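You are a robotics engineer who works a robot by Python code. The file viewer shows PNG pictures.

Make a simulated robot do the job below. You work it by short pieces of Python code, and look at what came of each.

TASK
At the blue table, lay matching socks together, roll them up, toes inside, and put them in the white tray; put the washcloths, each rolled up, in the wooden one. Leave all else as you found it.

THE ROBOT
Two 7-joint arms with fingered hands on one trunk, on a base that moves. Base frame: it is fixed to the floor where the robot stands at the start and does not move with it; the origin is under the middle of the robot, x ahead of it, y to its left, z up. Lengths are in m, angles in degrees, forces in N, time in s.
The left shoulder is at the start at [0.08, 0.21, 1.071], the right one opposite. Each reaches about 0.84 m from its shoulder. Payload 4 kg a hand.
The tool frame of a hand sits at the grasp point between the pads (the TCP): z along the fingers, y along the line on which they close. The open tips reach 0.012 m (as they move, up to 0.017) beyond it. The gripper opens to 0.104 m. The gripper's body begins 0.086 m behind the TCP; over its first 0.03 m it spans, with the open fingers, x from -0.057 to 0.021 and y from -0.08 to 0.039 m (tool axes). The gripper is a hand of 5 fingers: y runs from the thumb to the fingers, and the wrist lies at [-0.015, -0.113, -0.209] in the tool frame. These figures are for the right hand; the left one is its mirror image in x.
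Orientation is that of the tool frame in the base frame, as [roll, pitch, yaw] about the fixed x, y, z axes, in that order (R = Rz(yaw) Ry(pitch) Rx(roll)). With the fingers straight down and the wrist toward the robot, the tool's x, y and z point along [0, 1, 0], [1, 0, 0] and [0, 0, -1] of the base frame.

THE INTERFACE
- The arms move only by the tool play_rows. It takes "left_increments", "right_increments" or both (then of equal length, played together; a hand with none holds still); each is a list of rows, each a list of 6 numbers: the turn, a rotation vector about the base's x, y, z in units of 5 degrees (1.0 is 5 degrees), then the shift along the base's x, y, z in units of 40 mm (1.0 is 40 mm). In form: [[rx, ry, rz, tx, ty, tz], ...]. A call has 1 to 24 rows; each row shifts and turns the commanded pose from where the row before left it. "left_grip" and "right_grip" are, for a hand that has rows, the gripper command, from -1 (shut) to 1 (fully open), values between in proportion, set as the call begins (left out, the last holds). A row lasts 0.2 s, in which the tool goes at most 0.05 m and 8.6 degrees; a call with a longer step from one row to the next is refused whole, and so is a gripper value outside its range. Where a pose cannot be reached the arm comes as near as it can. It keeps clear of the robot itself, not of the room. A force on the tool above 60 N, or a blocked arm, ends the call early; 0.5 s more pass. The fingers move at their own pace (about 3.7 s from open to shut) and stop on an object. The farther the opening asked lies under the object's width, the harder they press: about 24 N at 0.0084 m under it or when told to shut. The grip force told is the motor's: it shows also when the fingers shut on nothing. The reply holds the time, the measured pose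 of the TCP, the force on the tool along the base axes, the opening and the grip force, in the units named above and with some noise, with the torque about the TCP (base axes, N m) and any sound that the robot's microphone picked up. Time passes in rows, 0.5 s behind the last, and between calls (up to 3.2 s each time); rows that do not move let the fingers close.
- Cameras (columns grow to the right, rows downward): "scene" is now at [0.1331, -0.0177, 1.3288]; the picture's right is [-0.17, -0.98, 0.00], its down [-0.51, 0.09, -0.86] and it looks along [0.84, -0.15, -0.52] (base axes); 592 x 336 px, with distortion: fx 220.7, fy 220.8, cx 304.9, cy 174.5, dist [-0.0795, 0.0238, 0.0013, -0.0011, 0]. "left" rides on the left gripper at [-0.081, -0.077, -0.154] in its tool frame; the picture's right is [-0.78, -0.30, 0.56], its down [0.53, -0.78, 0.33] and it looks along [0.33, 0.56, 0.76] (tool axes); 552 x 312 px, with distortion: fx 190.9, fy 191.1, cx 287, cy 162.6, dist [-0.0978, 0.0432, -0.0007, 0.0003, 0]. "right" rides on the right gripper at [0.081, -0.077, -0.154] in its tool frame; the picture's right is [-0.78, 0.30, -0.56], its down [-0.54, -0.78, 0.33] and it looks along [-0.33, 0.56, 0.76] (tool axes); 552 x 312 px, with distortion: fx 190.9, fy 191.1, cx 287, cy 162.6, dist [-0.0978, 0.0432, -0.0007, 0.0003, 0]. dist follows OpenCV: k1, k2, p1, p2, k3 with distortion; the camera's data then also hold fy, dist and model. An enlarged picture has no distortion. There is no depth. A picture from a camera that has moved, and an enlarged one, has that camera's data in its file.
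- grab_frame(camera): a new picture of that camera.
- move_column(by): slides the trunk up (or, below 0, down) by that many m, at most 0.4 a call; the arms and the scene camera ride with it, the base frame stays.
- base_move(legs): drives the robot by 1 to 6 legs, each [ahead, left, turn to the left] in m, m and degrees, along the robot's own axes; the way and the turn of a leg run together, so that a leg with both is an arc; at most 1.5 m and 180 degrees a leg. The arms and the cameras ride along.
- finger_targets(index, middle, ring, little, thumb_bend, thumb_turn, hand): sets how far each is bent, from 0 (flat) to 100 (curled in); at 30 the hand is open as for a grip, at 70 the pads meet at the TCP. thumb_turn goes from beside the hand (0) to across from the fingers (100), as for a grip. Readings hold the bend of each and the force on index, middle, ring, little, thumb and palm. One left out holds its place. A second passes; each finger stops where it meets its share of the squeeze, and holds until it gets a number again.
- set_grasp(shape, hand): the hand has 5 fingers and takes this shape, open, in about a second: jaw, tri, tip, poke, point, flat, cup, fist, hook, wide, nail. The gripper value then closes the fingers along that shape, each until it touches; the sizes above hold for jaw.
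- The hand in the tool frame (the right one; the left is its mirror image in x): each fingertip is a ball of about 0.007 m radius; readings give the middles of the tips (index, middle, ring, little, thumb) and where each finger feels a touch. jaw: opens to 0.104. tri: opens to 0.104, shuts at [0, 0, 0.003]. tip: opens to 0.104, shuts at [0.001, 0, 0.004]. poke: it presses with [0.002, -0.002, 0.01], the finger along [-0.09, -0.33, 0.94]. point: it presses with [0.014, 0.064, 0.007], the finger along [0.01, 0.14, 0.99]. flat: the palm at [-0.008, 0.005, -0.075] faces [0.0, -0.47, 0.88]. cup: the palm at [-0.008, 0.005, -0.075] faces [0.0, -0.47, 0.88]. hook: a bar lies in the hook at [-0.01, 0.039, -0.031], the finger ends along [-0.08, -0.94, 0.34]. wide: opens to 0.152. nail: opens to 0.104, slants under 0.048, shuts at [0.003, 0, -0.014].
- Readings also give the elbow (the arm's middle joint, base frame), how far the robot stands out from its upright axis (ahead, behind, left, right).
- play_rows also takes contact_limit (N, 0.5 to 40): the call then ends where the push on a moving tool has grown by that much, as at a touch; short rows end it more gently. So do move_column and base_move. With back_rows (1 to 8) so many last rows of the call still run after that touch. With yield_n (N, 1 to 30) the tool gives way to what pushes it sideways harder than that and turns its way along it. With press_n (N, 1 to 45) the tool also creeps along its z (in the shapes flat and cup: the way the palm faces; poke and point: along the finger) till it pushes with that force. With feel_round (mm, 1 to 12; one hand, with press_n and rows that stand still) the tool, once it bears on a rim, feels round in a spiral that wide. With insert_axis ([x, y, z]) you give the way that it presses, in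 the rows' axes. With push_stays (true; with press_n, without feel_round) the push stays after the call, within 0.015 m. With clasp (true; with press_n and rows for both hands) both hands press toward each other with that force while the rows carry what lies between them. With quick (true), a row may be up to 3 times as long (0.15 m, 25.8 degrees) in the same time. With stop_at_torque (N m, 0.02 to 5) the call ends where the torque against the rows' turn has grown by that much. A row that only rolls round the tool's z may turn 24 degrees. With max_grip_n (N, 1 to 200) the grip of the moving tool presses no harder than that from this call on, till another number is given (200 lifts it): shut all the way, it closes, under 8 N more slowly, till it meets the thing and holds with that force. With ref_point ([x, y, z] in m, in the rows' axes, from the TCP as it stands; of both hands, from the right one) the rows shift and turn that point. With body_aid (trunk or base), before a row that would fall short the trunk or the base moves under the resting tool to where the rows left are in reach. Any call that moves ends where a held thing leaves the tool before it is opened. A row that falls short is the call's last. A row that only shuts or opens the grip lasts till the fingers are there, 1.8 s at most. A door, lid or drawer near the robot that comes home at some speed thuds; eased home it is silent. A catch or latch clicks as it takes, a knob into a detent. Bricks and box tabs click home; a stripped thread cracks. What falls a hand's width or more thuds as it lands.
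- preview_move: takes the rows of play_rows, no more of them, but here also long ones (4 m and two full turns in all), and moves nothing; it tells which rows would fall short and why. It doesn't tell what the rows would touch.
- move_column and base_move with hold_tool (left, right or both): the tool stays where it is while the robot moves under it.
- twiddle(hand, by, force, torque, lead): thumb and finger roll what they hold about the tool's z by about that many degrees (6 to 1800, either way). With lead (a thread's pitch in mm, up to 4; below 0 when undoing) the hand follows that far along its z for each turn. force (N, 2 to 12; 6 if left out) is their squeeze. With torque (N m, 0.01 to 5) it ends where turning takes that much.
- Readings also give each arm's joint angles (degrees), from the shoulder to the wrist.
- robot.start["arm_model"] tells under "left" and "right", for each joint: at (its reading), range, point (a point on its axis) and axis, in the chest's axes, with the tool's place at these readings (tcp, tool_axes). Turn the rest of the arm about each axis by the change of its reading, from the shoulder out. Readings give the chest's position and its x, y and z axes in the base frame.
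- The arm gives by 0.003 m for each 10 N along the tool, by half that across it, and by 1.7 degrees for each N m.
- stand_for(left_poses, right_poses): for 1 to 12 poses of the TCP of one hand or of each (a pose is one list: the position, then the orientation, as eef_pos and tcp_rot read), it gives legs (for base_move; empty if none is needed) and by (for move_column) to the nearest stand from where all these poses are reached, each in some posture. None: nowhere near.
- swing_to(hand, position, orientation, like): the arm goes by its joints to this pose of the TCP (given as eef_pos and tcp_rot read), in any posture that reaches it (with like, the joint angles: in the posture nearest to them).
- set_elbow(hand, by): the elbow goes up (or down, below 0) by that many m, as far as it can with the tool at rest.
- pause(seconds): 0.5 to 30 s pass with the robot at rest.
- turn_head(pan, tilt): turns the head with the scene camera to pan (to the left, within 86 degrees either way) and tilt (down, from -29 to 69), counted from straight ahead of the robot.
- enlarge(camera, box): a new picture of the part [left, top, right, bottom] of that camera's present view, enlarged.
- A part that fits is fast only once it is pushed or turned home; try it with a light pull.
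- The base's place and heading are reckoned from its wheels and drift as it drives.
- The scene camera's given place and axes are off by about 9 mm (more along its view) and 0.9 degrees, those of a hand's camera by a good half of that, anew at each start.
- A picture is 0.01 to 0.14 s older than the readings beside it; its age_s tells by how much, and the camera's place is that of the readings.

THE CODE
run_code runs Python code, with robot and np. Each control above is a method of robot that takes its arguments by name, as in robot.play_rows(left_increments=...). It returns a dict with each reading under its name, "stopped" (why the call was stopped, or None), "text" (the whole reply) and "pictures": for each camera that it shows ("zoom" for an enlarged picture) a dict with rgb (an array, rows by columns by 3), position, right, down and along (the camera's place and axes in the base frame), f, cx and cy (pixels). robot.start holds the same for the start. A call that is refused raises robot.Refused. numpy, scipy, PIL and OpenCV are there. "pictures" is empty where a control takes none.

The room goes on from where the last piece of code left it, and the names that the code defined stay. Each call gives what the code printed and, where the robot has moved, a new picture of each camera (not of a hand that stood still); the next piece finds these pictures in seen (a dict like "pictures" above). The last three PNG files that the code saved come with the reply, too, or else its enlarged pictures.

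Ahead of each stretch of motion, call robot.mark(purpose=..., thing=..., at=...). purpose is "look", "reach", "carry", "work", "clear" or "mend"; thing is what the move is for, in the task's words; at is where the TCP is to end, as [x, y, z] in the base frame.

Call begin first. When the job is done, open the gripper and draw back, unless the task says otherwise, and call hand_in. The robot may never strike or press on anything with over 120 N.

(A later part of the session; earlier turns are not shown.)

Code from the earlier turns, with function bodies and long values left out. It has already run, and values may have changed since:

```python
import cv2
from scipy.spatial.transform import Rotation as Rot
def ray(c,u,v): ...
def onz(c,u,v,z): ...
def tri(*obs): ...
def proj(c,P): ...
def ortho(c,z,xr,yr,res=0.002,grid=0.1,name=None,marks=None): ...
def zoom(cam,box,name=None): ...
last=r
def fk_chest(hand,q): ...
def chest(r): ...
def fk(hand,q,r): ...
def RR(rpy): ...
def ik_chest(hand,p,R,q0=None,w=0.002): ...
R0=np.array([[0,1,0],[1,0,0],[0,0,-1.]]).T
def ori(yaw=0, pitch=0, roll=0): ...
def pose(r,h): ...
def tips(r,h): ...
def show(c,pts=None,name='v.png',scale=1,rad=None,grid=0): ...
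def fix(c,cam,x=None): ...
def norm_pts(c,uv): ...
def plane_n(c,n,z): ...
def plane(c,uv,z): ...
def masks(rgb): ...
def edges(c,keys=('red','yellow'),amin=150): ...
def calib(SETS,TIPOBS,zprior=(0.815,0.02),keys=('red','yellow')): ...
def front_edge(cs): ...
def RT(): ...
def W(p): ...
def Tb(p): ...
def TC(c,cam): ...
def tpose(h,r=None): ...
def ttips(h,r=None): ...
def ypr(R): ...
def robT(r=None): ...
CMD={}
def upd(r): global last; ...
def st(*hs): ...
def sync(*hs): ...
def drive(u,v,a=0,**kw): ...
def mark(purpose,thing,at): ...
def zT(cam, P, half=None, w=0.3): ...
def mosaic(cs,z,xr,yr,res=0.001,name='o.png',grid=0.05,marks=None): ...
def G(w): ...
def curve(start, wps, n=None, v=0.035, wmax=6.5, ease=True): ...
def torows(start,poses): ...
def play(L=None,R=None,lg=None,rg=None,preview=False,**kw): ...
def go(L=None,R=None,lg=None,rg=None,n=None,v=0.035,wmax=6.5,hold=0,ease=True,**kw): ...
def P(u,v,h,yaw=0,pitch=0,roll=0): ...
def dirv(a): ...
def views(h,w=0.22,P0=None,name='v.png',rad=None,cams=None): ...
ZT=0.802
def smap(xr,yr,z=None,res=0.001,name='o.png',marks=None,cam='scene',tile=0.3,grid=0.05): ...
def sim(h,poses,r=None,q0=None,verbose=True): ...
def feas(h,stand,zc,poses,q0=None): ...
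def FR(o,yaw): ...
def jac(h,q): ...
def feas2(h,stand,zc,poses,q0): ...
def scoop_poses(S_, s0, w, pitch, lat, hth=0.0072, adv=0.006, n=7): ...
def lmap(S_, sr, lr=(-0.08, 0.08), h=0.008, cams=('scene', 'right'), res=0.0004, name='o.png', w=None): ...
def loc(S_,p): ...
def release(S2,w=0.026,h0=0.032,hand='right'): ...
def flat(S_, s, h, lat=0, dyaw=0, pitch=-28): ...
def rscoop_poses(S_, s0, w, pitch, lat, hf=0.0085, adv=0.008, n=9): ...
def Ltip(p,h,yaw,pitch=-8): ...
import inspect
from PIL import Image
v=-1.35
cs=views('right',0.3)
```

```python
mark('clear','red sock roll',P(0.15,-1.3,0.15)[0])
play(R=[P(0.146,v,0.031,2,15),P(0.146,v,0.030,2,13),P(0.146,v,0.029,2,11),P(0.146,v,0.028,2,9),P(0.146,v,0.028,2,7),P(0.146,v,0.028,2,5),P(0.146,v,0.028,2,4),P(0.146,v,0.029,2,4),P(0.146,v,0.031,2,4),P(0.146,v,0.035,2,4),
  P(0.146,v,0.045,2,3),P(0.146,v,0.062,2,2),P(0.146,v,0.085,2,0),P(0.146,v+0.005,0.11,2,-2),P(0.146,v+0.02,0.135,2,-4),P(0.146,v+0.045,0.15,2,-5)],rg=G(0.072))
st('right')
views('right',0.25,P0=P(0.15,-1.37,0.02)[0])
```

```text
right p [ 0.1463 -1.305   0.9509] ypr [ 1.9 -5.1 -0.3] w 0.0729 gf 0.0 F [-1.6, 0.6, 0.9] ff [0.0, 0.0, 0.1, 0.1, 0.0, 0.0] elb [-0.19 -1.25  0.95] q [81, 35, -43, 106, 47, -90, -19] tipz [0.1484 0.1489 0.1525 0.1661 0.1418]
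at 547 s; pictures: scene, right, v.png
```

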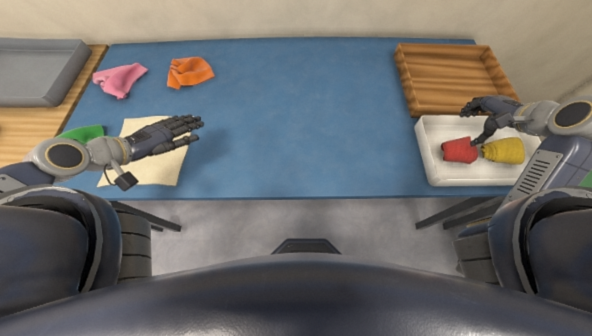

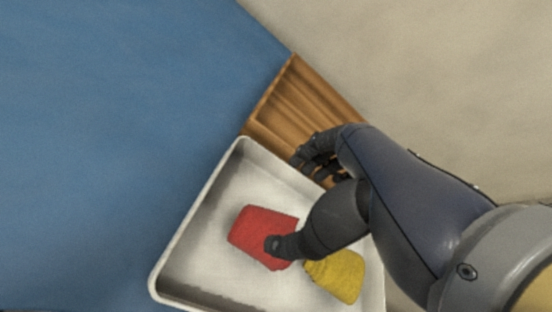

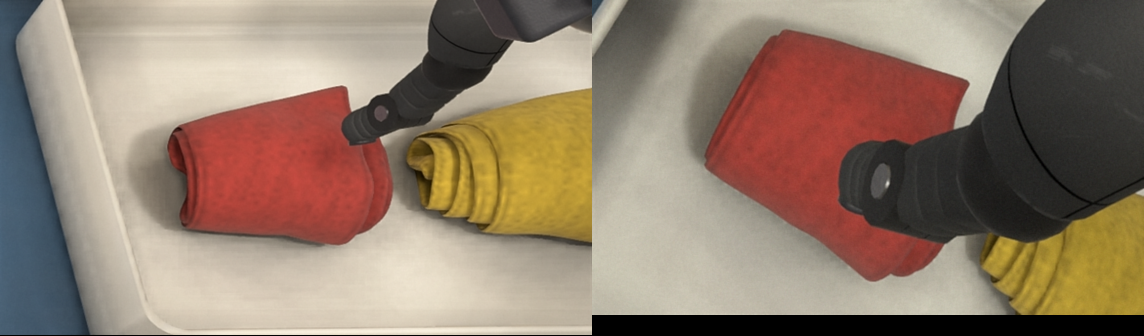

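```python
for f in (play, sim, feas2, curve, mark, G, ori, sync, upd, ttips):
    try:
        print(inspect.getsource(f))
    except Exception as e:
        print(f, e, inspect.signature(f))
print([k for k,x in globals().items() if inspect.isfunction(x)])
print([ (j['range']) for j in robot.start['arm_model']['right']['joints']] if 'joints' in robot.start['arm_model']['right'] else robot.start['arm_model']['right'])
a=show(zT('scene',P(0.51,-0.12,0.01)[0],w=0.28),None,None);b=show(zT('scene',P(0.53,-0.41,0.01)[0],w=0.28),None,None)
Image.fromarray(np.hstack([a,b])).save('v.png')
```

```text
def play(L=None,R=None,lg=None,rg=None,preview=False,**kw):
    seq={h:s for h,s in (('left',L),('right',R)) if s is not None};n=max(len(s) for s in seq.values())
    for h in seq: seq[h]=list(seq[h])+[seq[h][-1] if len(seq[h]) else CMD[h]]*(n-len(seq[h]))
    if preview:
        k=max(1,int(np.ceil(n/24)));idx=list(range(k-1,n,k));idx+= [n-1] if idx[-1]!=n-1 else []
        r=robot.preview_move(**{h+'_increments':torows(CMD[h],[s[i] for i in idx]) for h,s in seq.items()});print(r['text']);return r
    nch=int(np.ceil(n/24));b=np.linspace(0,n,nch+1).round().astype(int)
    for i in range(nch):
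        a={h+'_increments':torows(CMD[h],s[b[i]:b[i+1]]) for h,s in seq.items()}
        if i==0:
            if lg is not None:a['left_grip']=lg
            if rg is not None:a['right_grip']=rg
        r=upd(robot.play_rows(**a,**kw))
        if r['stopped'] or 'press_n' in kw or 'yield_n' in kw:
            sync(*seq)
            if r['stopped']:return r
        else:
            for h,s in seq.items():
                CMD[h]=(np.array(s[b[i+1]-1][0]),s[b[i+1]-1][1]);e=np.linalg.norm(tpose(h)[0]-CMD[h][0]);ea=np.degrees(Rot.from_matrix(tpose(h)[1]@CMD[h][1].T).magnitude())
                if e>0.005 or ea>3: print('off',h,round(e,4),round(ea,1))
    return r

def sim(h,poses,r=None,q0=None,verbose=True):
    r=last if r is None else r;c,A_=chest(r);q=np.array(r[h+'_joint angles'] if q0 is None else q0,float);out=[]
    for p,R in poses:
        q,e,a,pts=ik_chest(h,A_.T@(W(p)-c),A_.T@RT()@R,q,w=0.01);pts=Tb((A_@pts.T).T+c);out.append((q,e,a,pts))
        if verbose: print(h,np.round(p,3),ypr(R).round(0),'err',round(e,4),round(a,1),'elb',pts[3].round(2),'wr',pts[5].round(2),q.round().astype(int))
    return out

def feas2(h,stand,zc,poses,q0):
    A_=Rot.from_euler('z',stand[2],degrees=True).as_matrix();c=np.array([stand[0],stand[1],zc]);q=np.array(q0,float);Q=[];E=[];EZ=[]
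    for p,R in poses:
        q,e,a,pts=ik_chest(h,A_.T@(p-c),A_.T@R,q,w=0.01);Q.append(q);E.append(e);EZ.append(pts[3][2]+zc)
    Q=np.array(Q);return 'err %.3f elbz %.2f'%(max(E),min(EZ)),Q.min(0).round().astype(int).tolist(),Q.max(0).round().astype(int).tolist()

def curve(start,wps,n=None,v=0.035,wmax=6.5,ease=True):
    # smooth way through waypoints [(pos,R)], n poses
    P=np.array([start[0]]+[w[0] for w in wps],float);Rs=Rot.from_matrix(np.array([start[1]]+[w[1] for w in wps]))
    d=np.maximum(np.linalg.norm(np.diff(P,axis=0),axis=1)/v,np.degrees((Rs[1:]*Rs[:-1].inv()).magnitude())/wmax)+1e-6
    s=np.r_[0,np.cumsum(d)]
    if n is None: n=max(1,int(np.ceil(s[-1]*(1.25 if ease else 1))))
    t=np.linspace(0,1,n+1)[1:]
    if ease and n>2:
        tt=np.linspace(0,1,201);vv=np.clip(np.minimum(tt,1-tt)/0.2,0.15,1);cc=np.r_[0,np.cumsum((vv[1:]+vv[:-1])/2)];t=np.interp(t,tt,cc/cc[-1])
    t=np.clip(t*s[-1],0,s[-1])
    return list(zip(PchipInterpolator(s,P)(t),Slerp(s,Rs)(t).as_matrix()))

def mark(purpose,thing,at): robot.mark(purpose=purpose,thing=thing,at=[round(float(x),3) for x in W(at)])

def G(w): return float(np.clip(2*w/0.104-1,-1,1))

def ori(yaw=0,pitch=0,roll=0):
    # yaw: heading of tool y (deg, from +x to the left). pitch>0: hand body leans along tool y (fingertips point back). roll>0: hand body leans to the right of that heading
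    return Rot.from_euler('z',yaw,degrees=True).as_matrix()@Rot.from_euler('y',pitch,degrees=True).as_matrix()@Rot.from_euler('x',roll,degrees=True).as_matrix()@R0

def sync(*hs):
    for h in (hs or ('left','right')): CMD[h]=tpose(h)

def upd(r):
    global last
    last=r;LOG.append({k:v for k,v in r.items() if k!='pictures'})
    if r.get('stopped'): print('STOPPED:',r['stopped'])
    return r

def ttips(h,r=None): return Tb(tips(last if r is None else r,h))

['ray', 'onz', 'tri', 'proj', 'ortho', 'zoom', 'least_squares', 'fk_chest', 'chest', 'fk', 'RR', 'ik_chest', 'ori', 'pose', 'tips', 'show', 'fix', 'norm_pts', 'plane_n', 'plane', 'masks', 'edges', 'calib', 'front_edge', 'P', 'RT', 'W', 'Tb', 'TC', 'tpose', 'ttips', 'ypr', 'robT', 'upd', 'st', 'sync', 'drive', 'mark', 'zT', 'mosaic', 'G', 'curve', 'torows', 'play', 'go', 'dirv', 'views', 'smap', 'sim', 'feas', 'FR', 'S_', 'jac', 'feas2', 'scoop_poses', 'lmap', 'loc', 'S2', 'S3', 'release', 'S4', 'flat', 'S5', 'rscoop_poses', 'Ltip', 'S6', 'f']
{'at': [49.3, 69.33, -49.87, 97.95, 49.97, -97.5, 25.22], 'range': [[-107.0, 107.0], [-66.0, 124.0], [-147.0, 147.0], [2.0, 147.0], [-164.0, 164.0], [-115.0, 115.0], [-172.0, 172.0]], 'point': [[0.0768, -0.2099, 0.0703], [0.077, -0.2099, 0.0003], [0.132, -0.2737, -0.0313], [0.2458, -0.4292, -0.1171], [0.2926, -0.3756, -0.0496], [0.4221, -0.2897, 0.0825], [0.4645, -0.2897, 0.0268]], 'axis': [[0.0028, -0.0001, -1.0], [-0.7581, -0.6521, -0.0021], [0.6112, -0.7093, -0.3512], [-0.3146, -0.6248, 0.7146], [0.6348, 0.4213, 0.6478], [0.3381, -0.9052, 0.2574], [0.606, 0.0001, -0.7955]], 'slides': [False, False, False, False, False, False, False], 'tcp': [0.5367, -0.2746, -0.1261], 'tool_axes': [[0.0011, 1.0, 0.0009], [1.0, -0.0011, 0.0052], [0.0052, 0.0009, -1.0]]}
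at 547 s; pictures: v.png
```

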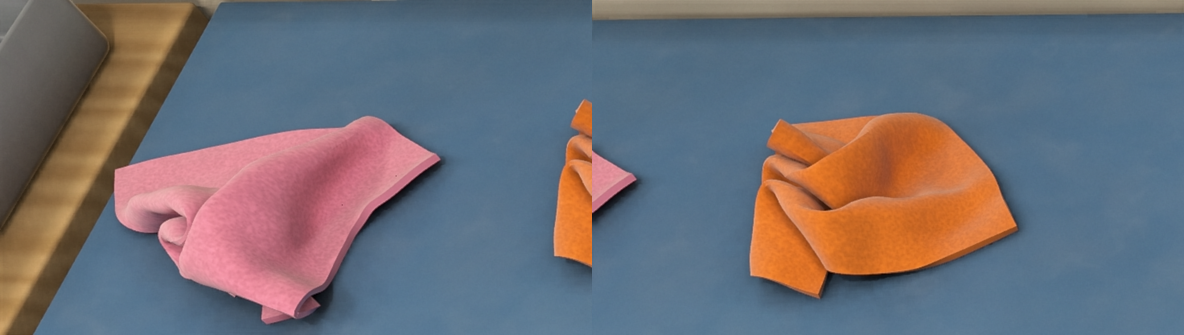

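```python
smap((-0.02,0.36),(-0.54,-0.14),res=0.0006,tile=0.3)
def B2(o,yaw,half=0.075,toe=10,lean=7):
    o=np.array([o[0],o[1],0.]);d=dirv(yaw);l=dirv(yaw+90)
    def B(hand,s,h,pitch=0,hw=None,to=None,le=None):
        k=1 if hand=='right' else -1;hw=half if hw is None else hw;to=toe if to is None else to;le=lean if le is None else le
        p=o+s*d-k*hw*l;p[2]=ZT+h
        E=lambda a,x:Rot.from_euler(a,x,degrees=True).as_matrix()
        return (p,E('z',yaw)@E('y',pitch)@E('z',k*to)@E('x',k*le)@R0)
    return B
B=B2((0,0),0)
q0=[49,69,-50,98,50,-97,25]
print(chest(last)[0])
for zc in (1.15,1.22,1.3):
  for d in (0.3,0.38,0.46,0.54,0.62):
    ps=[B('right',d,0.02,p) for p in list(range(0,-31,-10))+list(range(-20,61,10))]
    print(zc,d,feas2('right',(0,0,0),zc,ps,q0))
```

```text
[ 0.4505 -0.9644  1.199 ]
1.15 0.3 ('err 0.001 elbz 0.85', [3, -57, -69, 94, -24, -114, 2], [40, 40, -23, 137, 66, -10, 50])
1.15 0.38 ('err 0.000 elbz 0.85', [15, -37, -56, 74, -8, -114, -11], [35, 47, -28, 127, 63, -26, 39])
1.15 0.46 ('err 0.000 elbz 0.89', [14, 31, -124, 48, -26, -104, 29], [78, 63, -64, 116, 75, -49, 60])
1.15 0.54 ('err 0.006 elbz 0.87', [-6, 19, -89, 3, -11, -99, 7], [59, 76, -52, 102, 66, -42, 37])
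1.15 0.62 ('err 0.055 elbz 0.89', [-6, 30, -67, 3, -5, -94, 3], [34, 79, -45, 86, 59, -38, 37])
1.22 0.3 ('err 0.037 elbz 1.03', [18, 48, -146, 86, -24, -107, 49], [68, 74, -111, 126, 95, -57, 121])
1.22 0.38 ('err 0.000 elbz 0.92', [7, -35, -41, 66, -5, -114, -11], [27, 34, -22, 117, 37, -13, 24])
1.22 0.46 ('err 0.000 elbz 0.96', [11, 28, -134, 38, -39, -95, 23], [87, 60, -69, 106, 77, -39, 70])
1.22 0.54 ('err 0.018 elbz 0.93', [-6, 11, -95, 3, -17, -91, 5], [69, 70, -53, 92, 67, -27, 36])
1.22 0.62 ('err 0.065 elbz 0.94', [-6, 23, -66, 3, -13, -87, 2], [30, 73, -43, 76, 57, -26, 38])
1.3 0.3 ('err 0.000 elbz 1.00', [5, -45, -33, 74, -4, -106, -9], [18, 16, -16, 111, 28, 11, 20])
1.3 0.38 ('err 0.000 elbz 1.00', [4, -30, -35, 53, -2, -101, -12], [26, 32, -19, 102, 33, 0, 17])
1.3 0.46 ('err 0.000 elbz 1.03', [1, 22, -138, 17, -60, -84, 11], [91, 58, -75, 92, 84, -29, 89])
1.3 0.54 ('err 0.037 elbz 1.00', [-7, 1, -74, 3, -21, -82, 2], [51, 63, -46, 78, 60, -11, 30])
1.3 0.62 ('err 0.081 elbz 1.01', [-7, 18, -64, 3, -29, -79, -1], [22, 66, -36, 60, 50, -11, 44])
at 547 s; pictures: o.png
```

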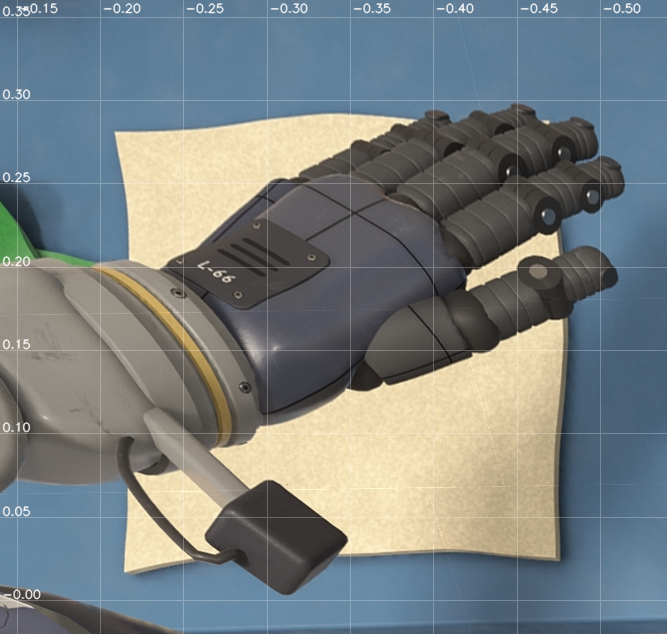

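```python
mark('reach','cream washcloth',P(0.13,-0.77,0.15)[0])
drive(-0.305,-0.345,0.5)
st('left');st('right')
smap((-0.02,0.72),(-0.62,0.04),res=0.0007,tile=0.3)
```

```text
robot in T [-0.3031 -0.3473  1.2   ] took 3.5
left p [ 0.052  -0.0074  0.9179] ypr [-29.7  -8.   -0.1] w 0.0 gf 0.1 F [0.5, -1.0, -0.3] ff [0.1, 0.1, 0.0, 0.0, 0.0, 0.0] elb [-0.34  0.14  1.22] q [107, 92, -114, 116, 112, -28, -42] tipz [0.1536 0.1492 0.1529 0.1621 0.1708]
right p [ 0.1361 -0.774   0.9505] ypr [ 2.2 -5.  -0.1] w 0.0729 gf 0.1 F [-2.2, 0.6, 1.5] ff [0.1, 0.0, 0.1, 0.0, 0.1, 0.0] elb [-0.2  -0.72  0.95] q [81, 36, -43, 106, 47, -90, -19] tipz [0.1479 0.1484 0.1519 0.1655 0.1415]
at 550 s; pictures: scene, right, left, o.png
```

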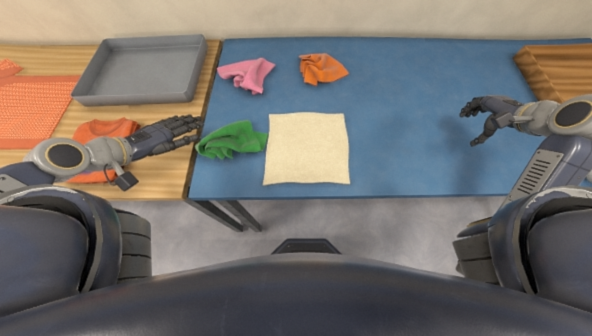

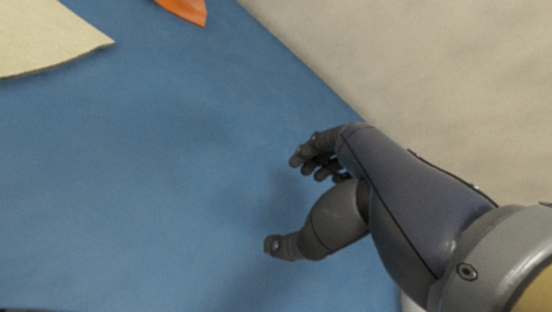

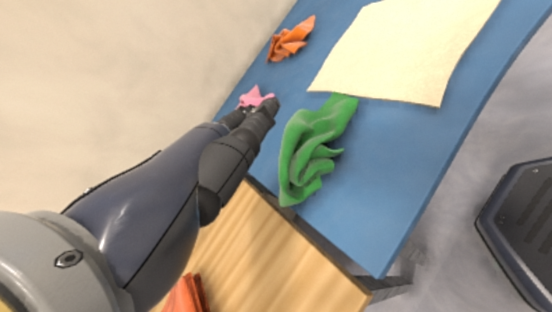

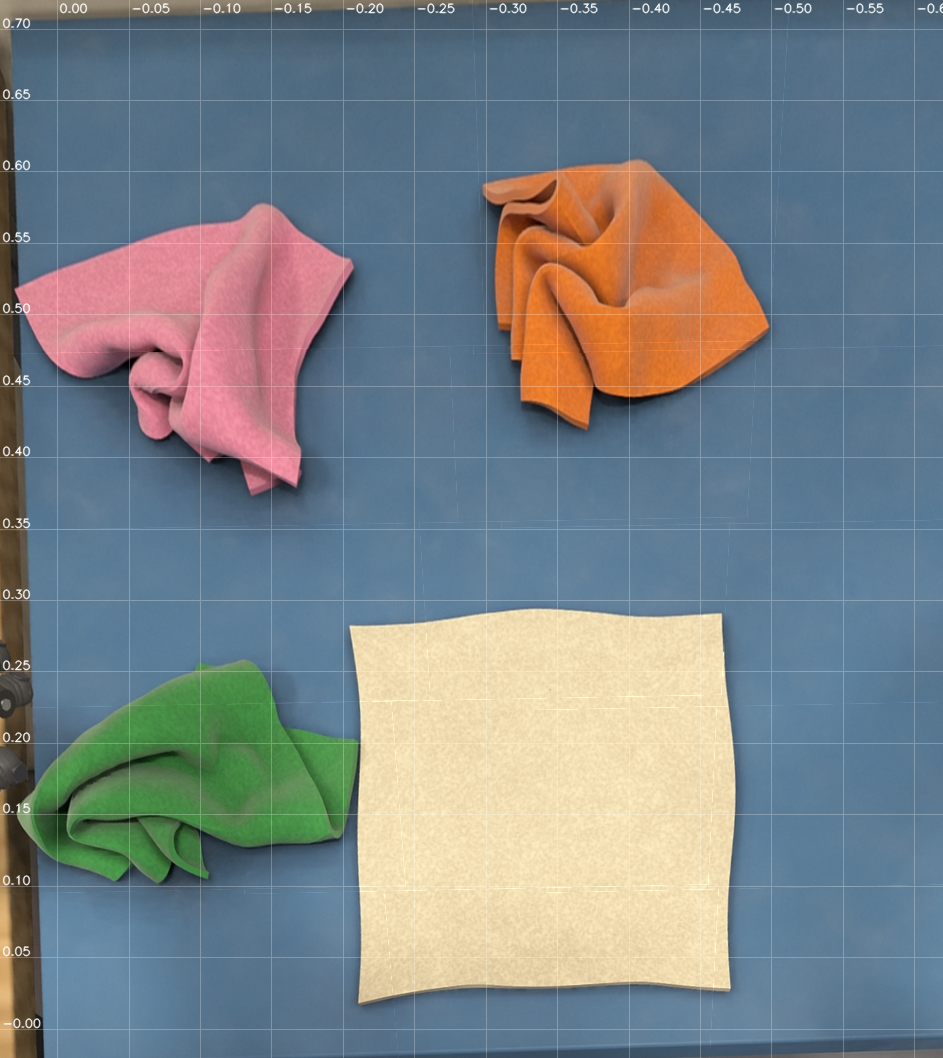

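```python
smap((-0.05,0.09),(-0.5,-0.18),z=ZT+0.002,res=0.0003,tile=0.2,grid=0.02)
print({k:v for k,v in last.items() if 'stand' in k or 'out' in k})
def basepose(pr):
    p,R=pr;return [float(x) for x in W(p)]+[float(x) for x in Rot.from_matrix(RT()@R).as_euler('xyz',degrees=True)]
B=B2((0.0,-0.342),1)
for pit,s in ((-40,-0.02),(-30,-0.02),(-20,-0.02),(-20,0.02)):
    r=robot.stand_for(left_poses=[basepose(B('left',s,0.0,pit))],right_poses=[basepose(B('right',s,0.0,pit))]);print(pit,s,r['text'] if isinstance(r,dict) and 'text' in r else r)
```

```text
{'stands out': [0.5, 0.27, 0.55, 0.5]}
-40 -0.02 legs: []
by: 0.0
-30 -0.02 legs: []
by: 0.0
-20 -0.02 legs: []
by: 0.0
-20 0.02 legs: []
by: 0.0
at 550 s; pictures: scene, o.png
```

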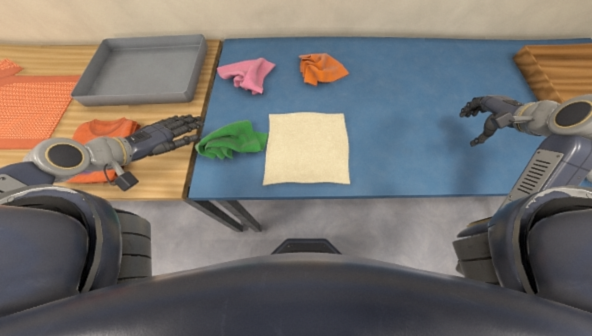

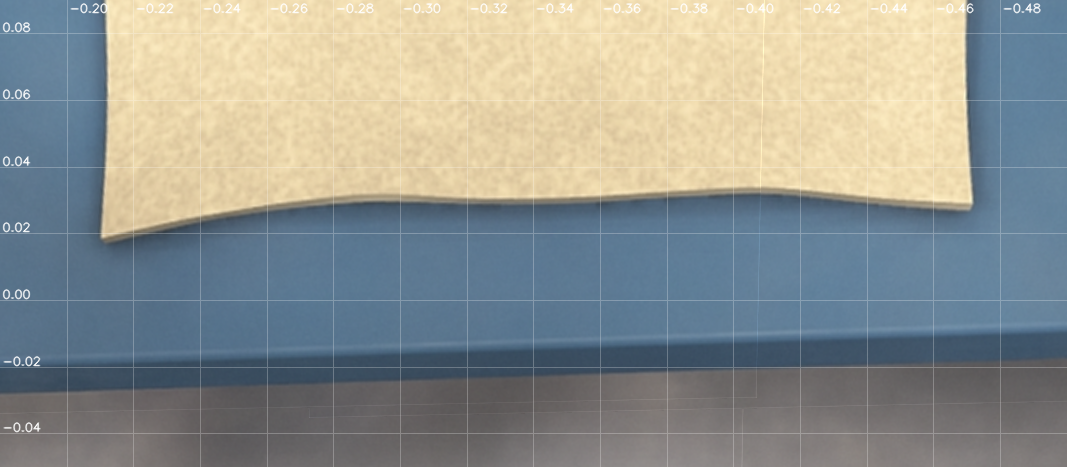

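```python
B=B2((0.0,-0.342),1.7)
def Bt(hand,s,h,pitch,w,B_=None,**k):
    # pose that puts the middle of the fingertip row at (s,h)
    p,R=(B_ or B)(hand,s,h,pitch,**k);d=R@np.array([0,(w+0.015)/2,0.004]);o0=(B_ or B)(hand,0,0)[0];f=(B_ or B)(hand,1,0)[0]-o0
    return (p-(d@f)*f-[0,0,d[2]],R)
def both(fn): return dict(L=fn('left'),R=fn('right'))
def st2():
    st('left');st('right')
mark('reach','cream washcloth',Bt('left',0.055,0.03,-5,0.03)[0])
upd(robot.set_grasp(shape='jaw',hand='left'));sync('left')
bp=basepose(B('left',0.07,0.13,-5,hw=0.16))
upd(robot.swing_to(hand='left',position=bp[:3],orientation=bp[3:],like=[45,35,-45,112,45,-88,5]));sync('left')
st('left')
wp=dict(L=[Bt('left',0.065,0.08,-5,0.03,hw=0.10),Bt('left',0.055,0.035,-5,0.03)],R=[B('right',0.085,0.135,-5,hw=0.25),Bt('right',0.065,0.08,-5,0.03,hw=0.10),Bt('right',0.055,0.035,-5,0.03)])
r=go(**wp,preview=True)
```

```text
left p [ 0.0657 -0.1806  0.9328] ypr [-8.1 -5.  -6.1] w 0.1014 gf 0.1 F [-1.1, -0.8, -0.9] ff [0.1, 0.0, 0.0, 0.0, 0.0, 0.0] elb [-0.24  0.05  0.96] q [87, 36, -100, 137, 26, -82, 30] tipz [0.1333 0.1313 0.1317 0.1502 0.1237]
every row is in reach
left fingertips at the last pose, as now bent (base frame): [[0.733, -0.319, 0.841], [0.734, -0.303, 0.838], [0.733, -0.286, 0.839], [0.73, -0.268, 0.857], [0.616, -0.313, 0.831]]
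right fingertips at the last pose, as now bent (base frame): [[0.739, -0.439, 0.84], [0.745, -0.455, 0.838], [0.751, -0.47, 0.84], [0.758, -0.486, 0.852], [0.66, -0.475, 0.833]]
at 554 s; pictures: scene, left
```

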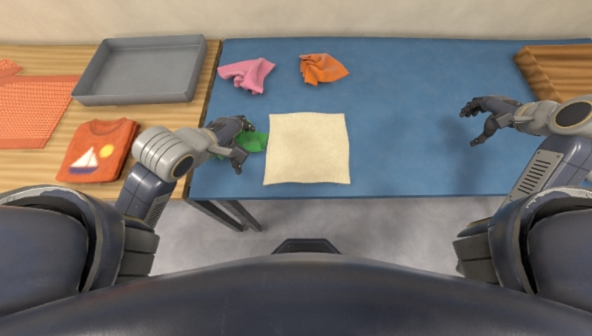

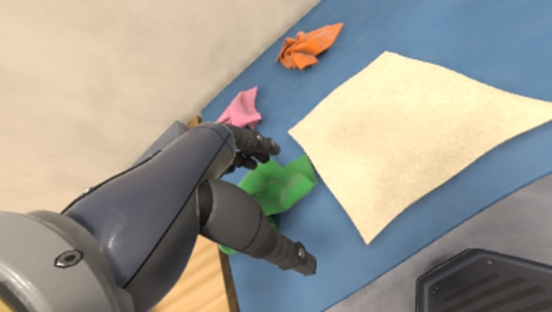

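```python
def seq(h,pit):
    return wp['L' if h=='left' else 'R']+[Bt(h,0.055,0.009,-5,0.03),Bt(h,0.0,0.009,-5,0.03),Bt(h,-0.012,0.009,pit,0.03),Bt(h,-0.012,0.009,pit,0.0),B(h,0.0,0.04,0),B(h,0.03,0.025,50)]
for pit in (-38,-28):
    r=robot.preview_move(left_increments=torows(CMD['left'],seq('left',pit)),right_increments=torows(CMD['right'],seq('right',pit)));print(pit,r['text'][:700])
_=sim('left',seq('left',-35));_=sim('right',seq('right',-35))
```

```text
Traceback (most recent call last):
  File "code129", line 4, in <module>
    r=robot.preview_move(left_increments=torows(CMD['left'],seq('left',pit)),right_increments=torows(CMD['right'],seq('right',pit)));print(pit,r['text'][:700])
Refused: give rows for one hand, or as many for the one as for the other
at 554 s; pictures: none, as the robot has not moved
```

```python
wp['L']=[B('left',0.066,0.115,-5,hw=0.135)]+wp['L']
for pit in (-38,-28):
    r=robot.preview_move(left_increments=torows(CMD['left'],seq('left',pit)),right_increments=torows(CMD['right'],seq('right',pit)));print(pit,r['text'][:700])
_=sim('left',seq('left',-35));_=sim('right',seq('right',-35))
```

```text
-38 left hand would fall short: row 6, 7, 8 (row 6: joint 3 at its end (1 is at the shoulder); short by 0.016 m and 33.0 degrees; another posture of the arm reaches the last pose; with body_aid the robot looks for a place from which the rows are in reach)
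left fingertips at the last pose, as now bent (base frame): [[0.709, -0.324, 0.781], [0.706, -0.308, 0.777], [0.705, -0.291, 0.775], [0.716, -0.271, 0.786], [0.632, -0.31, 0.869]]
right fingertips at the last pose, as now bent (base frame): [[0.72, -0.443, 0.794], [0.723, -0.459, 0.79], [0.729, -0.474, 0.789], [0.744, -0.489, 0.793], [0.67, -0.473, 0.859]]
-28 left hand would fall short: row 6, 7, 8 (row 6: joint 3 at its end (1 is at the shoulder); short by 0.015 m and 23.0 degrees; another posture of the arm reaches the last pose; with body_aid the robot looks for a place from which the rows are in reach)
left fingertips at the last pose, as now bent (base frame): [[0.709, -0.324, 0.781], [0.705, -0.308, 0.777], [0.705, -0.291, 0.775], [0.716, -0.271, 0.786], [0.632, -0.31, 0.869]]
right fingertips at the last pose, as now bent (base frame): [[0.72, -0.443, 0.794], [0.723, -0.459, 0.79], [0.729, -0.474, 0.789], [0.744, -0.489, 0.792], [0.67, -0.473, 0.859]]
left [ 0.062 -0.205  0.917] [-8. -5. -6.] err 0.0001 0.0 elb [-0.24  0.04  0.95] wr [-0.06 -0.15  1.11] [  85   34 -107  136   18  -81   34]
left [ 0.04  -0.241  0.884] [-8. -5. -6.] err 0.0002 0.0 elb [-0.24  0.04  0.96] wr [-0.08 -0.18  1.08] [  87   34 -125  135    4  -77   46]
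left [ 0.03  -0.266  0.839] [-8. -5. -6.] err 0.0001 0.0 elb [-0.23  0.04  0.96] wr [-0.09 -0.21  1.04] [  87   34 -137  128   -7  -71   55]
left [ 0.03  -0.266  0.813] [-8. -5. -6.] err 0.0 0.0 elb [-0.24  0.05  0.96] wr [-0.09 -0.21  1.01] [  88   35 -141  124  -10  -66   59]
left [-0.025 -0.268  0.813] [-8. -5. -6.] err 0.002 0.3 elb [-0.1   0.08  1.04] wr [-0.15 -0.21  1.01] [  56   54 -146  129  -15  -78   98]
left [-0.035 -0.268  0.802] [-10. -34.  -0.] err 0.0486 5.9 elb [-0.02 -0.06  1.  ] wr [-0.22 -0.28  0.93] [  15   45 -146  112  -31 -114  118]
left [-0.022 -0.268  0.81 ] [-10. -34.  -0.] err 0.0437 5.6 elb [-0.01 -0.06  1.01] wr [-0.21 -0.27  0.94] [  15   48 -146  114  -30 -114  119]
left [-0.002 -0.267  0.842] [-8.  0. -7.] err 0.0002 0.1 elb [-0.02  0.07  1.12] wr [-0.11 -0.21  1.05] [  40   73 -134  132    6  -75  111]
left [ 0.028 -0.266  0.827] [-14.  49. -19.] err 0.0003 0.1 elb [-0.04  0.05  1.05] wr [ 0.12 -0.2   1.04] [ 40  60 -97  93  78 -84  52]
right [ 0.092 -0.589  0.937] [12. -5.  6.] err 0.0001 0.0 elb [-0.22 -0.62  0.91] wr [-0.03 -0.65  1.13] [ 77  14 -54 128  36 -97 -12]
right [ 0.046 -0.441  0.884] [12. -5.  6.] err 0.0003 0.1 elb [-0.34 -0.46  0.94] wr [-0.07 -0.5   1.08] [ 46 -27 -51 135  -5 -76 -16]
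right [ 0.035 -0.416  0.839] [12. -5.  6.] err 0.0001 0.0 elb [-0.38 -0.45  0.97] wr [-0.09 -0.48  1.04] [ 40 -36 -45 128  -7 -61 -18]
right [ 0.035 -0.416  0.813] [12. -5.  6.] err 0.0 0.0 elb [-0.38 -0.45  0.97] wr [-0.09 -0.48  1.01] [ 38 -37 -41 124  -5 -56 -20]
right [-0.02  -0.418  0.813] [12. -5.  6.] err 0.0001 0.0 elb [-0.44 -0.45  1.02] wr [-0.14 -0.48  1.01] [ 29 -50 -31 130  -2 -46 -23]
right [-0.03  -0.418  0.802] [ 14. -34.   0.] err 0.0002 0.1 elb [-0.48 -0.56  1.06] wr [-0.23 -0.48  0.91] [  1 -58 -17 113  -1  14 -14]
right [-0.018 -0.418  0.81 ] [ 14. -34.   0.] err 0.0 0.0 elb [-0.48 -0.56  1.05] wr [-0.22 -0.48  0.92] [  2 -56 -17 115  -1  11 -14]
right [ 0.002 -0.417  0.842] [12.  0.  7.] err 0.0004 0.1 elb [-0.38 -0.52  0.95] wr [-0.1  -0.48  1.05] [ 17 -30 -34 132  -9 -69  -1]
right [ 0.032 -0.416  0.827] [17. 49. 19.] err 0.0005 0.1 elb [-0.11 -0.62  0.93] wr [ 0.12 -0.47  1.04] [  25   27  -51   92   40 -114   33]
at 554 s; pictures: scene
```

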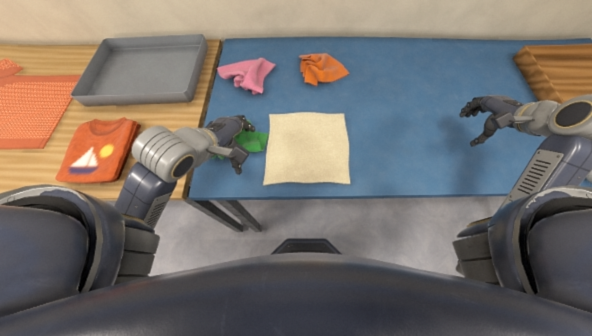

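```python
B0=B2((0,0),0)
for zc in (1.08,1.14,1.2):
  for d in (0.38,0.41,0.44):
    ps=[Bt('right',d+0.07,0.05,-5,0.03,B0),Bt('right',d+0.07,0.01,-5,0.03,B0),Bt('right',d+0.03,0.01,-5,0.03,B0),Bt('right',d,0.01,-20,0.03,B0),Bt('right',d,0.01,-35,0.03,B0),B0('right',d,0.03,-10),B0('right',d+0.03,0.04,20),B0('right',d+0.05,0.025,50)]
    print(zc,d,feas2('right',(0,0,0),zc,ps,[45,40,-55,110,45,-90,15]))
  for pit in (30,45):
    for d in np.arange(0.5,0.75,0.01):
        q,e,a,pts=ik_chest('right',B0('right',d,0.03,pit)[0]-[0,0,zc],B0('right',d,0.03,pit)[1],np.array([30,60,-50,50,50,-80,25.]),w=0.01)
        if e>0.001 or q[3]<20: print('  max d at pitch',pit,round(d-0.01,2));break
```

```text
1.08 0.38 ('err 0.096 elbz 0.78', [34, -65, -146, 102, -62, -109, -34], [106, 51, -62, 138, 20, -77, 88])
1.08 0.41 ('err 0.000 elbz 0.81', [21, 26, -140, 66, -41, -105, 33], [74, 69, -60, 134, 79, -67, 78])
1.08 0.44 ('err 0.000 elbz 0.82', [17, 31, -133, 56, -35, -105, 34], [76, 72, -58, 129, 78, -60, 71])
  max d at pitch 30 0.64
  max d at pitch 45 0.58
1.14 0.38 ('err 0.000 elbz 0.84', [5, -44, -76, 72, -8, -114, -15], [53, 48, -23, 130, 51, -11, 33])
1.14 0.41 ('err 0.000 elbz 0.84', [5, -37, -72, 63, -6, -114, -16], [50, 50, -22, 126, 44, -16, 31])
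1.14 0.44 ('err 0.120 elbz 0.84', [36, -65, -142, 96, -60, -95, -33], [106, 38, -64, 122, 17, -52, 80])
  max d at pitch 30 0.63
  max d at pitch 45 0.57
1.2 0.38 ('err 0.000 elbz 0.90', [1, -40, -59, 67, -7, -113, -15], [41, 38, -18, 122, 28, -1, 19])
1.2 0.41 ('err 0.000 elbz 0.90', [0, -35, -70, 58, -5, -110, -18], [50, 43, -17, 117, 28, -5, 20])
1.2 0.44 ('err 0.000 elbz 0.90', [-1, -29, -70, 47, -3, -106, -18], [49, 49, -17, 113, 28, -9, 26])
  max d at pitch 30 0.62
  max d at pitch 45 0.56
at 554 s; pictures: none, as the robot has not moved
```

```python
drive(-0.425,-0.345,1.5)
smap((-0.05,0.09),(-0.5,-0.18),z=ZT+0.002,res=0.0003,tile=0.2,grid=0.02)
wp=dict(L=[B('left',0.0,0.12,-5,hw=0.125),Bt('left',0.05,0.08,-5,0.03,hw=0.09),Bt('left',0.055,0.035,-5,0.03)],R=[B('right',0.02,0.135,-5,hw=0.25),Bt('right',0.05,0.08,-5,0.03,hw=0.10),Bt('right',0.055,0.035,-5,0.03)])
for pit in (-38,):
    r=robot.preview_move(left_increments=torows(CMD['left'],seq('left',pit)),right_increments=torows(CMD['right'],seq('right',pit)));print(pit,r['text'][:300])
st2()
```

```text
robot in T [-0.4289 -0.3484  1.7   ] took 1.9
-38 left hand would fall short: row 6 (row 6: joint 3 at its end (1 is at the shoulder); short by 0.003 m and 4.0 degrees; another posture of the arm reaches the last pose; with body_aid the robot looks for a place from which the rows are in reach)
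left fingertips at the last pose, as now bent (base fra
left p [-0.0605 -0.1754  0.9322] ypr [-7.8 -5.  -6. ] w 0.1014 gf 0.1 F [-0.9, -1.6, 0.2] ff [0.0, 0.1, 0.1, 0.0, 0.0, 0.1] elb [-0.37  0.05  0.96] q [87, 36, -100, 137, 27, -82, 30] tipz [0.1327 0.1307 0.1311 0.1497 0.1231]
right p [ 0.0146 -0.7675  0.9509] ypr [ 2.7 -5.1 -0.1] w 0.0729 gf 0.0 F [0.0, -0.5, -0.8] ff [0.0, 0.0, 0.1, 0.0, 0.1, 0.0] elb [-0.33 -0.71  0.95] q [81, 36, -43, 106, 47, -90, -19] tipz [0.1484 0.1489 0.1524 0.166  0.1418]
at 556 s; pictures: scene, right, left, o.png
```

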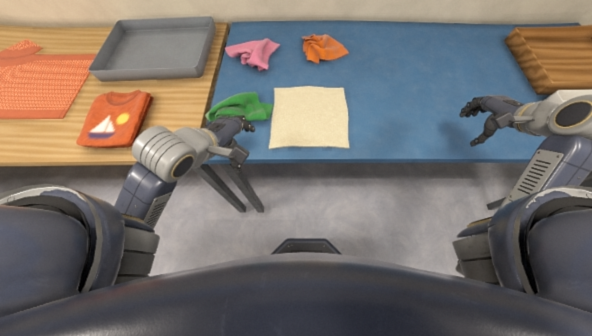

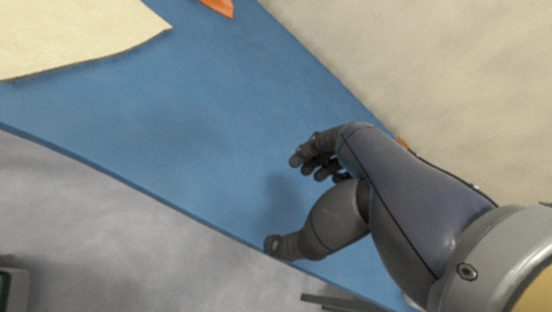

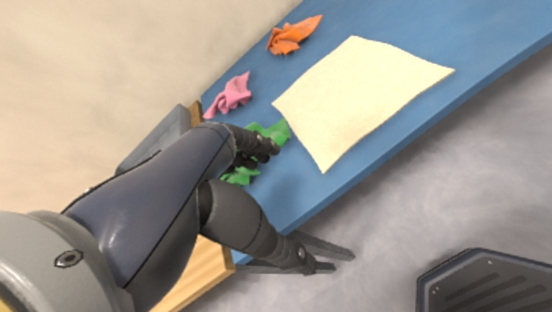

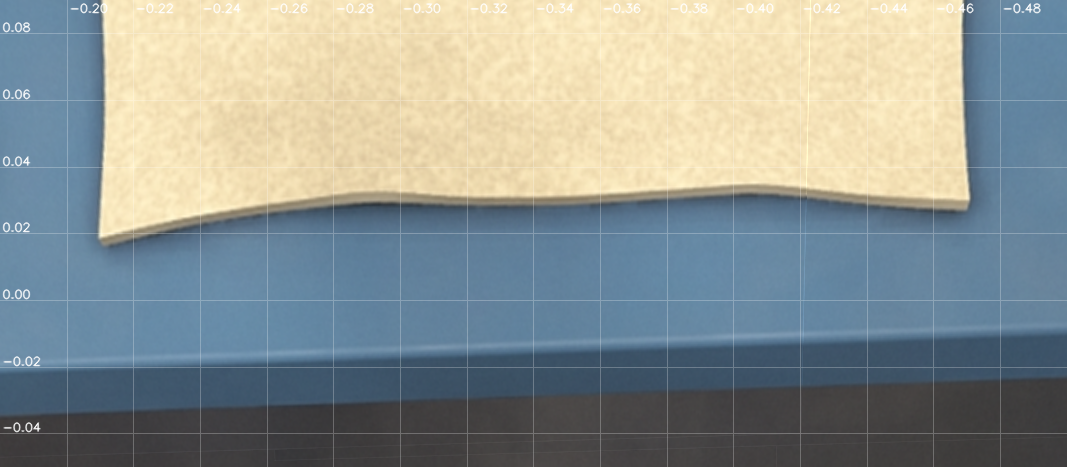

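```python
upd(robot.set_elbow(hand='left',by=-0.04));sync('left');st('left')
go(**wp,lg=G(0.03),rg=G(0.03),max_grip_n=8)
st2()
def seq(h,pit): return [Bt(h,0.055,0.011,-5,0.03),Bt(h,0.0,0.011,-5,0.03),Bt(h,-0.012,0.011,pit,0.03),Bt(h,-0.012,0.011,pit,0.0),B(h,0.0,0.04,0),B(h,0.03,0.025,50)]
r=robot.preview_move(left_increments=torows(CMD['left'],seq('left',-36)),right_increments=torows(CMD['right'],seq('right',-36)));print(r['text'][:300])
print(ttips('left').round(4),ttips('right').round(4))
def v2(P0,w=0.34,wh=0.2,name='v.png'):
    P0=np.array(P0);cs=[zT('scene',P0,w=w)]+[zT(h,tpose(h)[0]*[1,1,0]+[0,0,P0[2]],w=wh) for h in ('left','right')]
    ims=[show(c,None,None) for c in cs];top=cv2.resize(ims[0],(1104,627))
    Image.fromarray(np.vstack([top,np.hstack(ims[1:])])).save(name);return cs
cs=v2(P(0.05,-0.342,0.01)[0],0.4)
```

```text
left p [-0.0607 -0.1764  0.9325] ypr [-7.8 -5.  -6.1] w 0.1014 gf 0.1 F [0.1, -0.7, -0.4] ff [0.1, 0.1, 0.1, 0.0, 0.0, 0.0] elb [-0.38 -0.01  0.92] q [92, 23, -99, 137, 22, -88, 18] tipz [0.133  0.131  0.1314 0.1499 0.1234]
left p [ 0.0305 -0.2646  0.8389] ypr [-8.4 -5.  -5.9] w 0.03 gf 0.1 F [-0.7, -0.8, 1.0] ff [0.0, 0.0, 0.0, 0.0, 0.1, 0.0] elb [-0.31 -0.04  0.92] q [54, 20, -85, 109, 6, -70, 30] tipz [0.0349 0.034  0.0361 0.0462 0.0314]
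right p [ 0.035  -0.4149  0.8394] ypr [11.8 -4.9  6.2] w 0.0294 gf 0.1 F [0.2, -0.6, 1.9] ff [0.1, 0.1, 0.1, 0.0, 0.0, 0.0] elb [-0.33 -0.59  0.9 ] q [50, 9, -70, 110, 5, -70, 15] tipz [0.0363 0.0334 0.0361 0.0471 0.0326]
every row is in reach
left fingertips at the last pose, as now bent (base frame): [[0.684, -0.321, 0.809], [0.682, -0.304, 0.805], [0.683, -0.288, 0.804], [0.69, -0.269, 0.807], [0.655, -0.312, 0.842]]
right fingertips at the last pose, as now bent (base frame): [[0.707, -0.45, 0.809], [0.711, -0.46
[[ 0.0514 -0.274   0.8369]
 [ 0.0543 -0.2576  0.836 ]
 [ 0.0573 -0.2421  0.8381]
 [ 0.0601 -0.2246  0.8482]
 [ 0.0084 -0.2613  0.8334]] [[ 0.0551 -0.4034  0.8383]
 [ 0.059  -0.4209  0.8354]
 [ 0.0639 -0.4367  0.8381]
 [ 0.0676 -0.4535  0.8491]
 [ 0.0134 -0.4196  0.8346]]
at 560 s; pictures: scene, right, left, v.png
```

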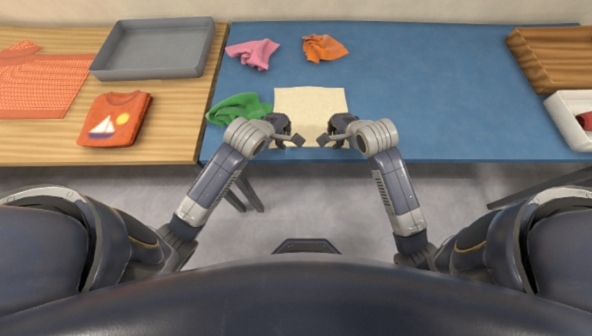

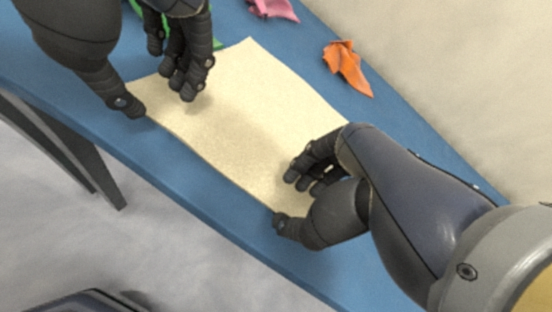

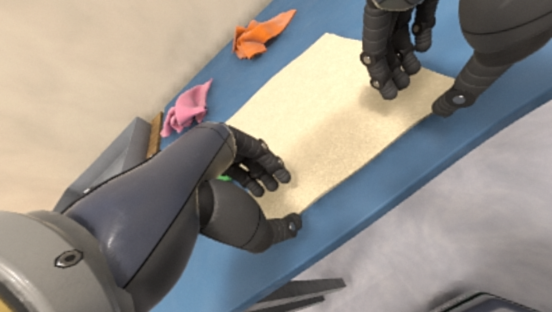

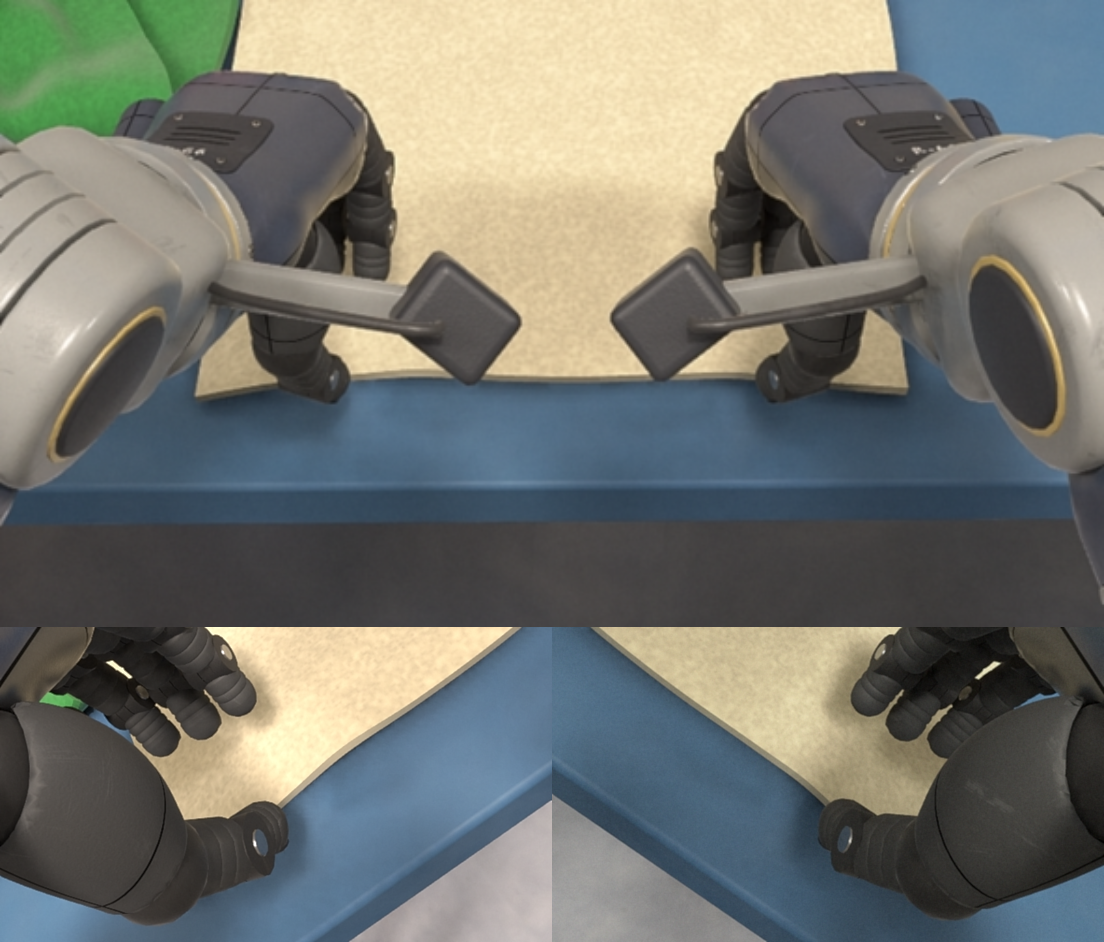

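```python
mark('work','cream washcloth',Bt('right',-0.011,0.0115,-36,0.03)[0])
hh=0.0113
def path(h):
    a=[Bt(h,0.057,z,p,0.03) for z,p in ((0.029,-4),(0.021,-3),(0.015,-2),(0.012,-2),(hh,-2))]
    b=[Bt(h,s,hh,p,0.03) for s,p in ((0.054,-2),(0.047,-2),(0.039,-2),(0.031,-3),(0.023,-6),(0.015,-11),(0.008,-17),(0.002,-23),(-0.004,-29),(-0.009,-34),(-0.011,-36))]
    return a+b
play(**both(path));st2()
cs=v2(P(-0.01,-0.342,0.005)[0],0.4,0.16)
```

```text
left p [-0.0338 -0.2667  0.8035] ypr [-10.4 -35.7   0.2] w 0.03 gf 0.1 F [-0.2, -1.4, 0.2] ff [0.0, 0.1, 0.0, 0.0, 0.0, 0.0] elb [-0.53 -0.17  0.96] q [13, -34, -24, 108, 4, -3, -19] tipz [ 0.0105  0.0115  0.015   0.0253 -0.0146]
right p [-0.0297 -0.4177  0.8042] ypr [ 14.  -35.2  -0. ] w 0.0294 gf 0.0 F [-0.1, -1.4, -0.1] ff [0.0, 0.0, 0.0, 0.0, 0.1, 0.1] elb [-0.52 -0.54  0.96] q [8, -34, -18, 109, 20, -5, -31] tipz [ 0.0118  0.011   0.0156  0.0266 -0.0131]
at 565 s; pictures: scene, right, left, v.png
```

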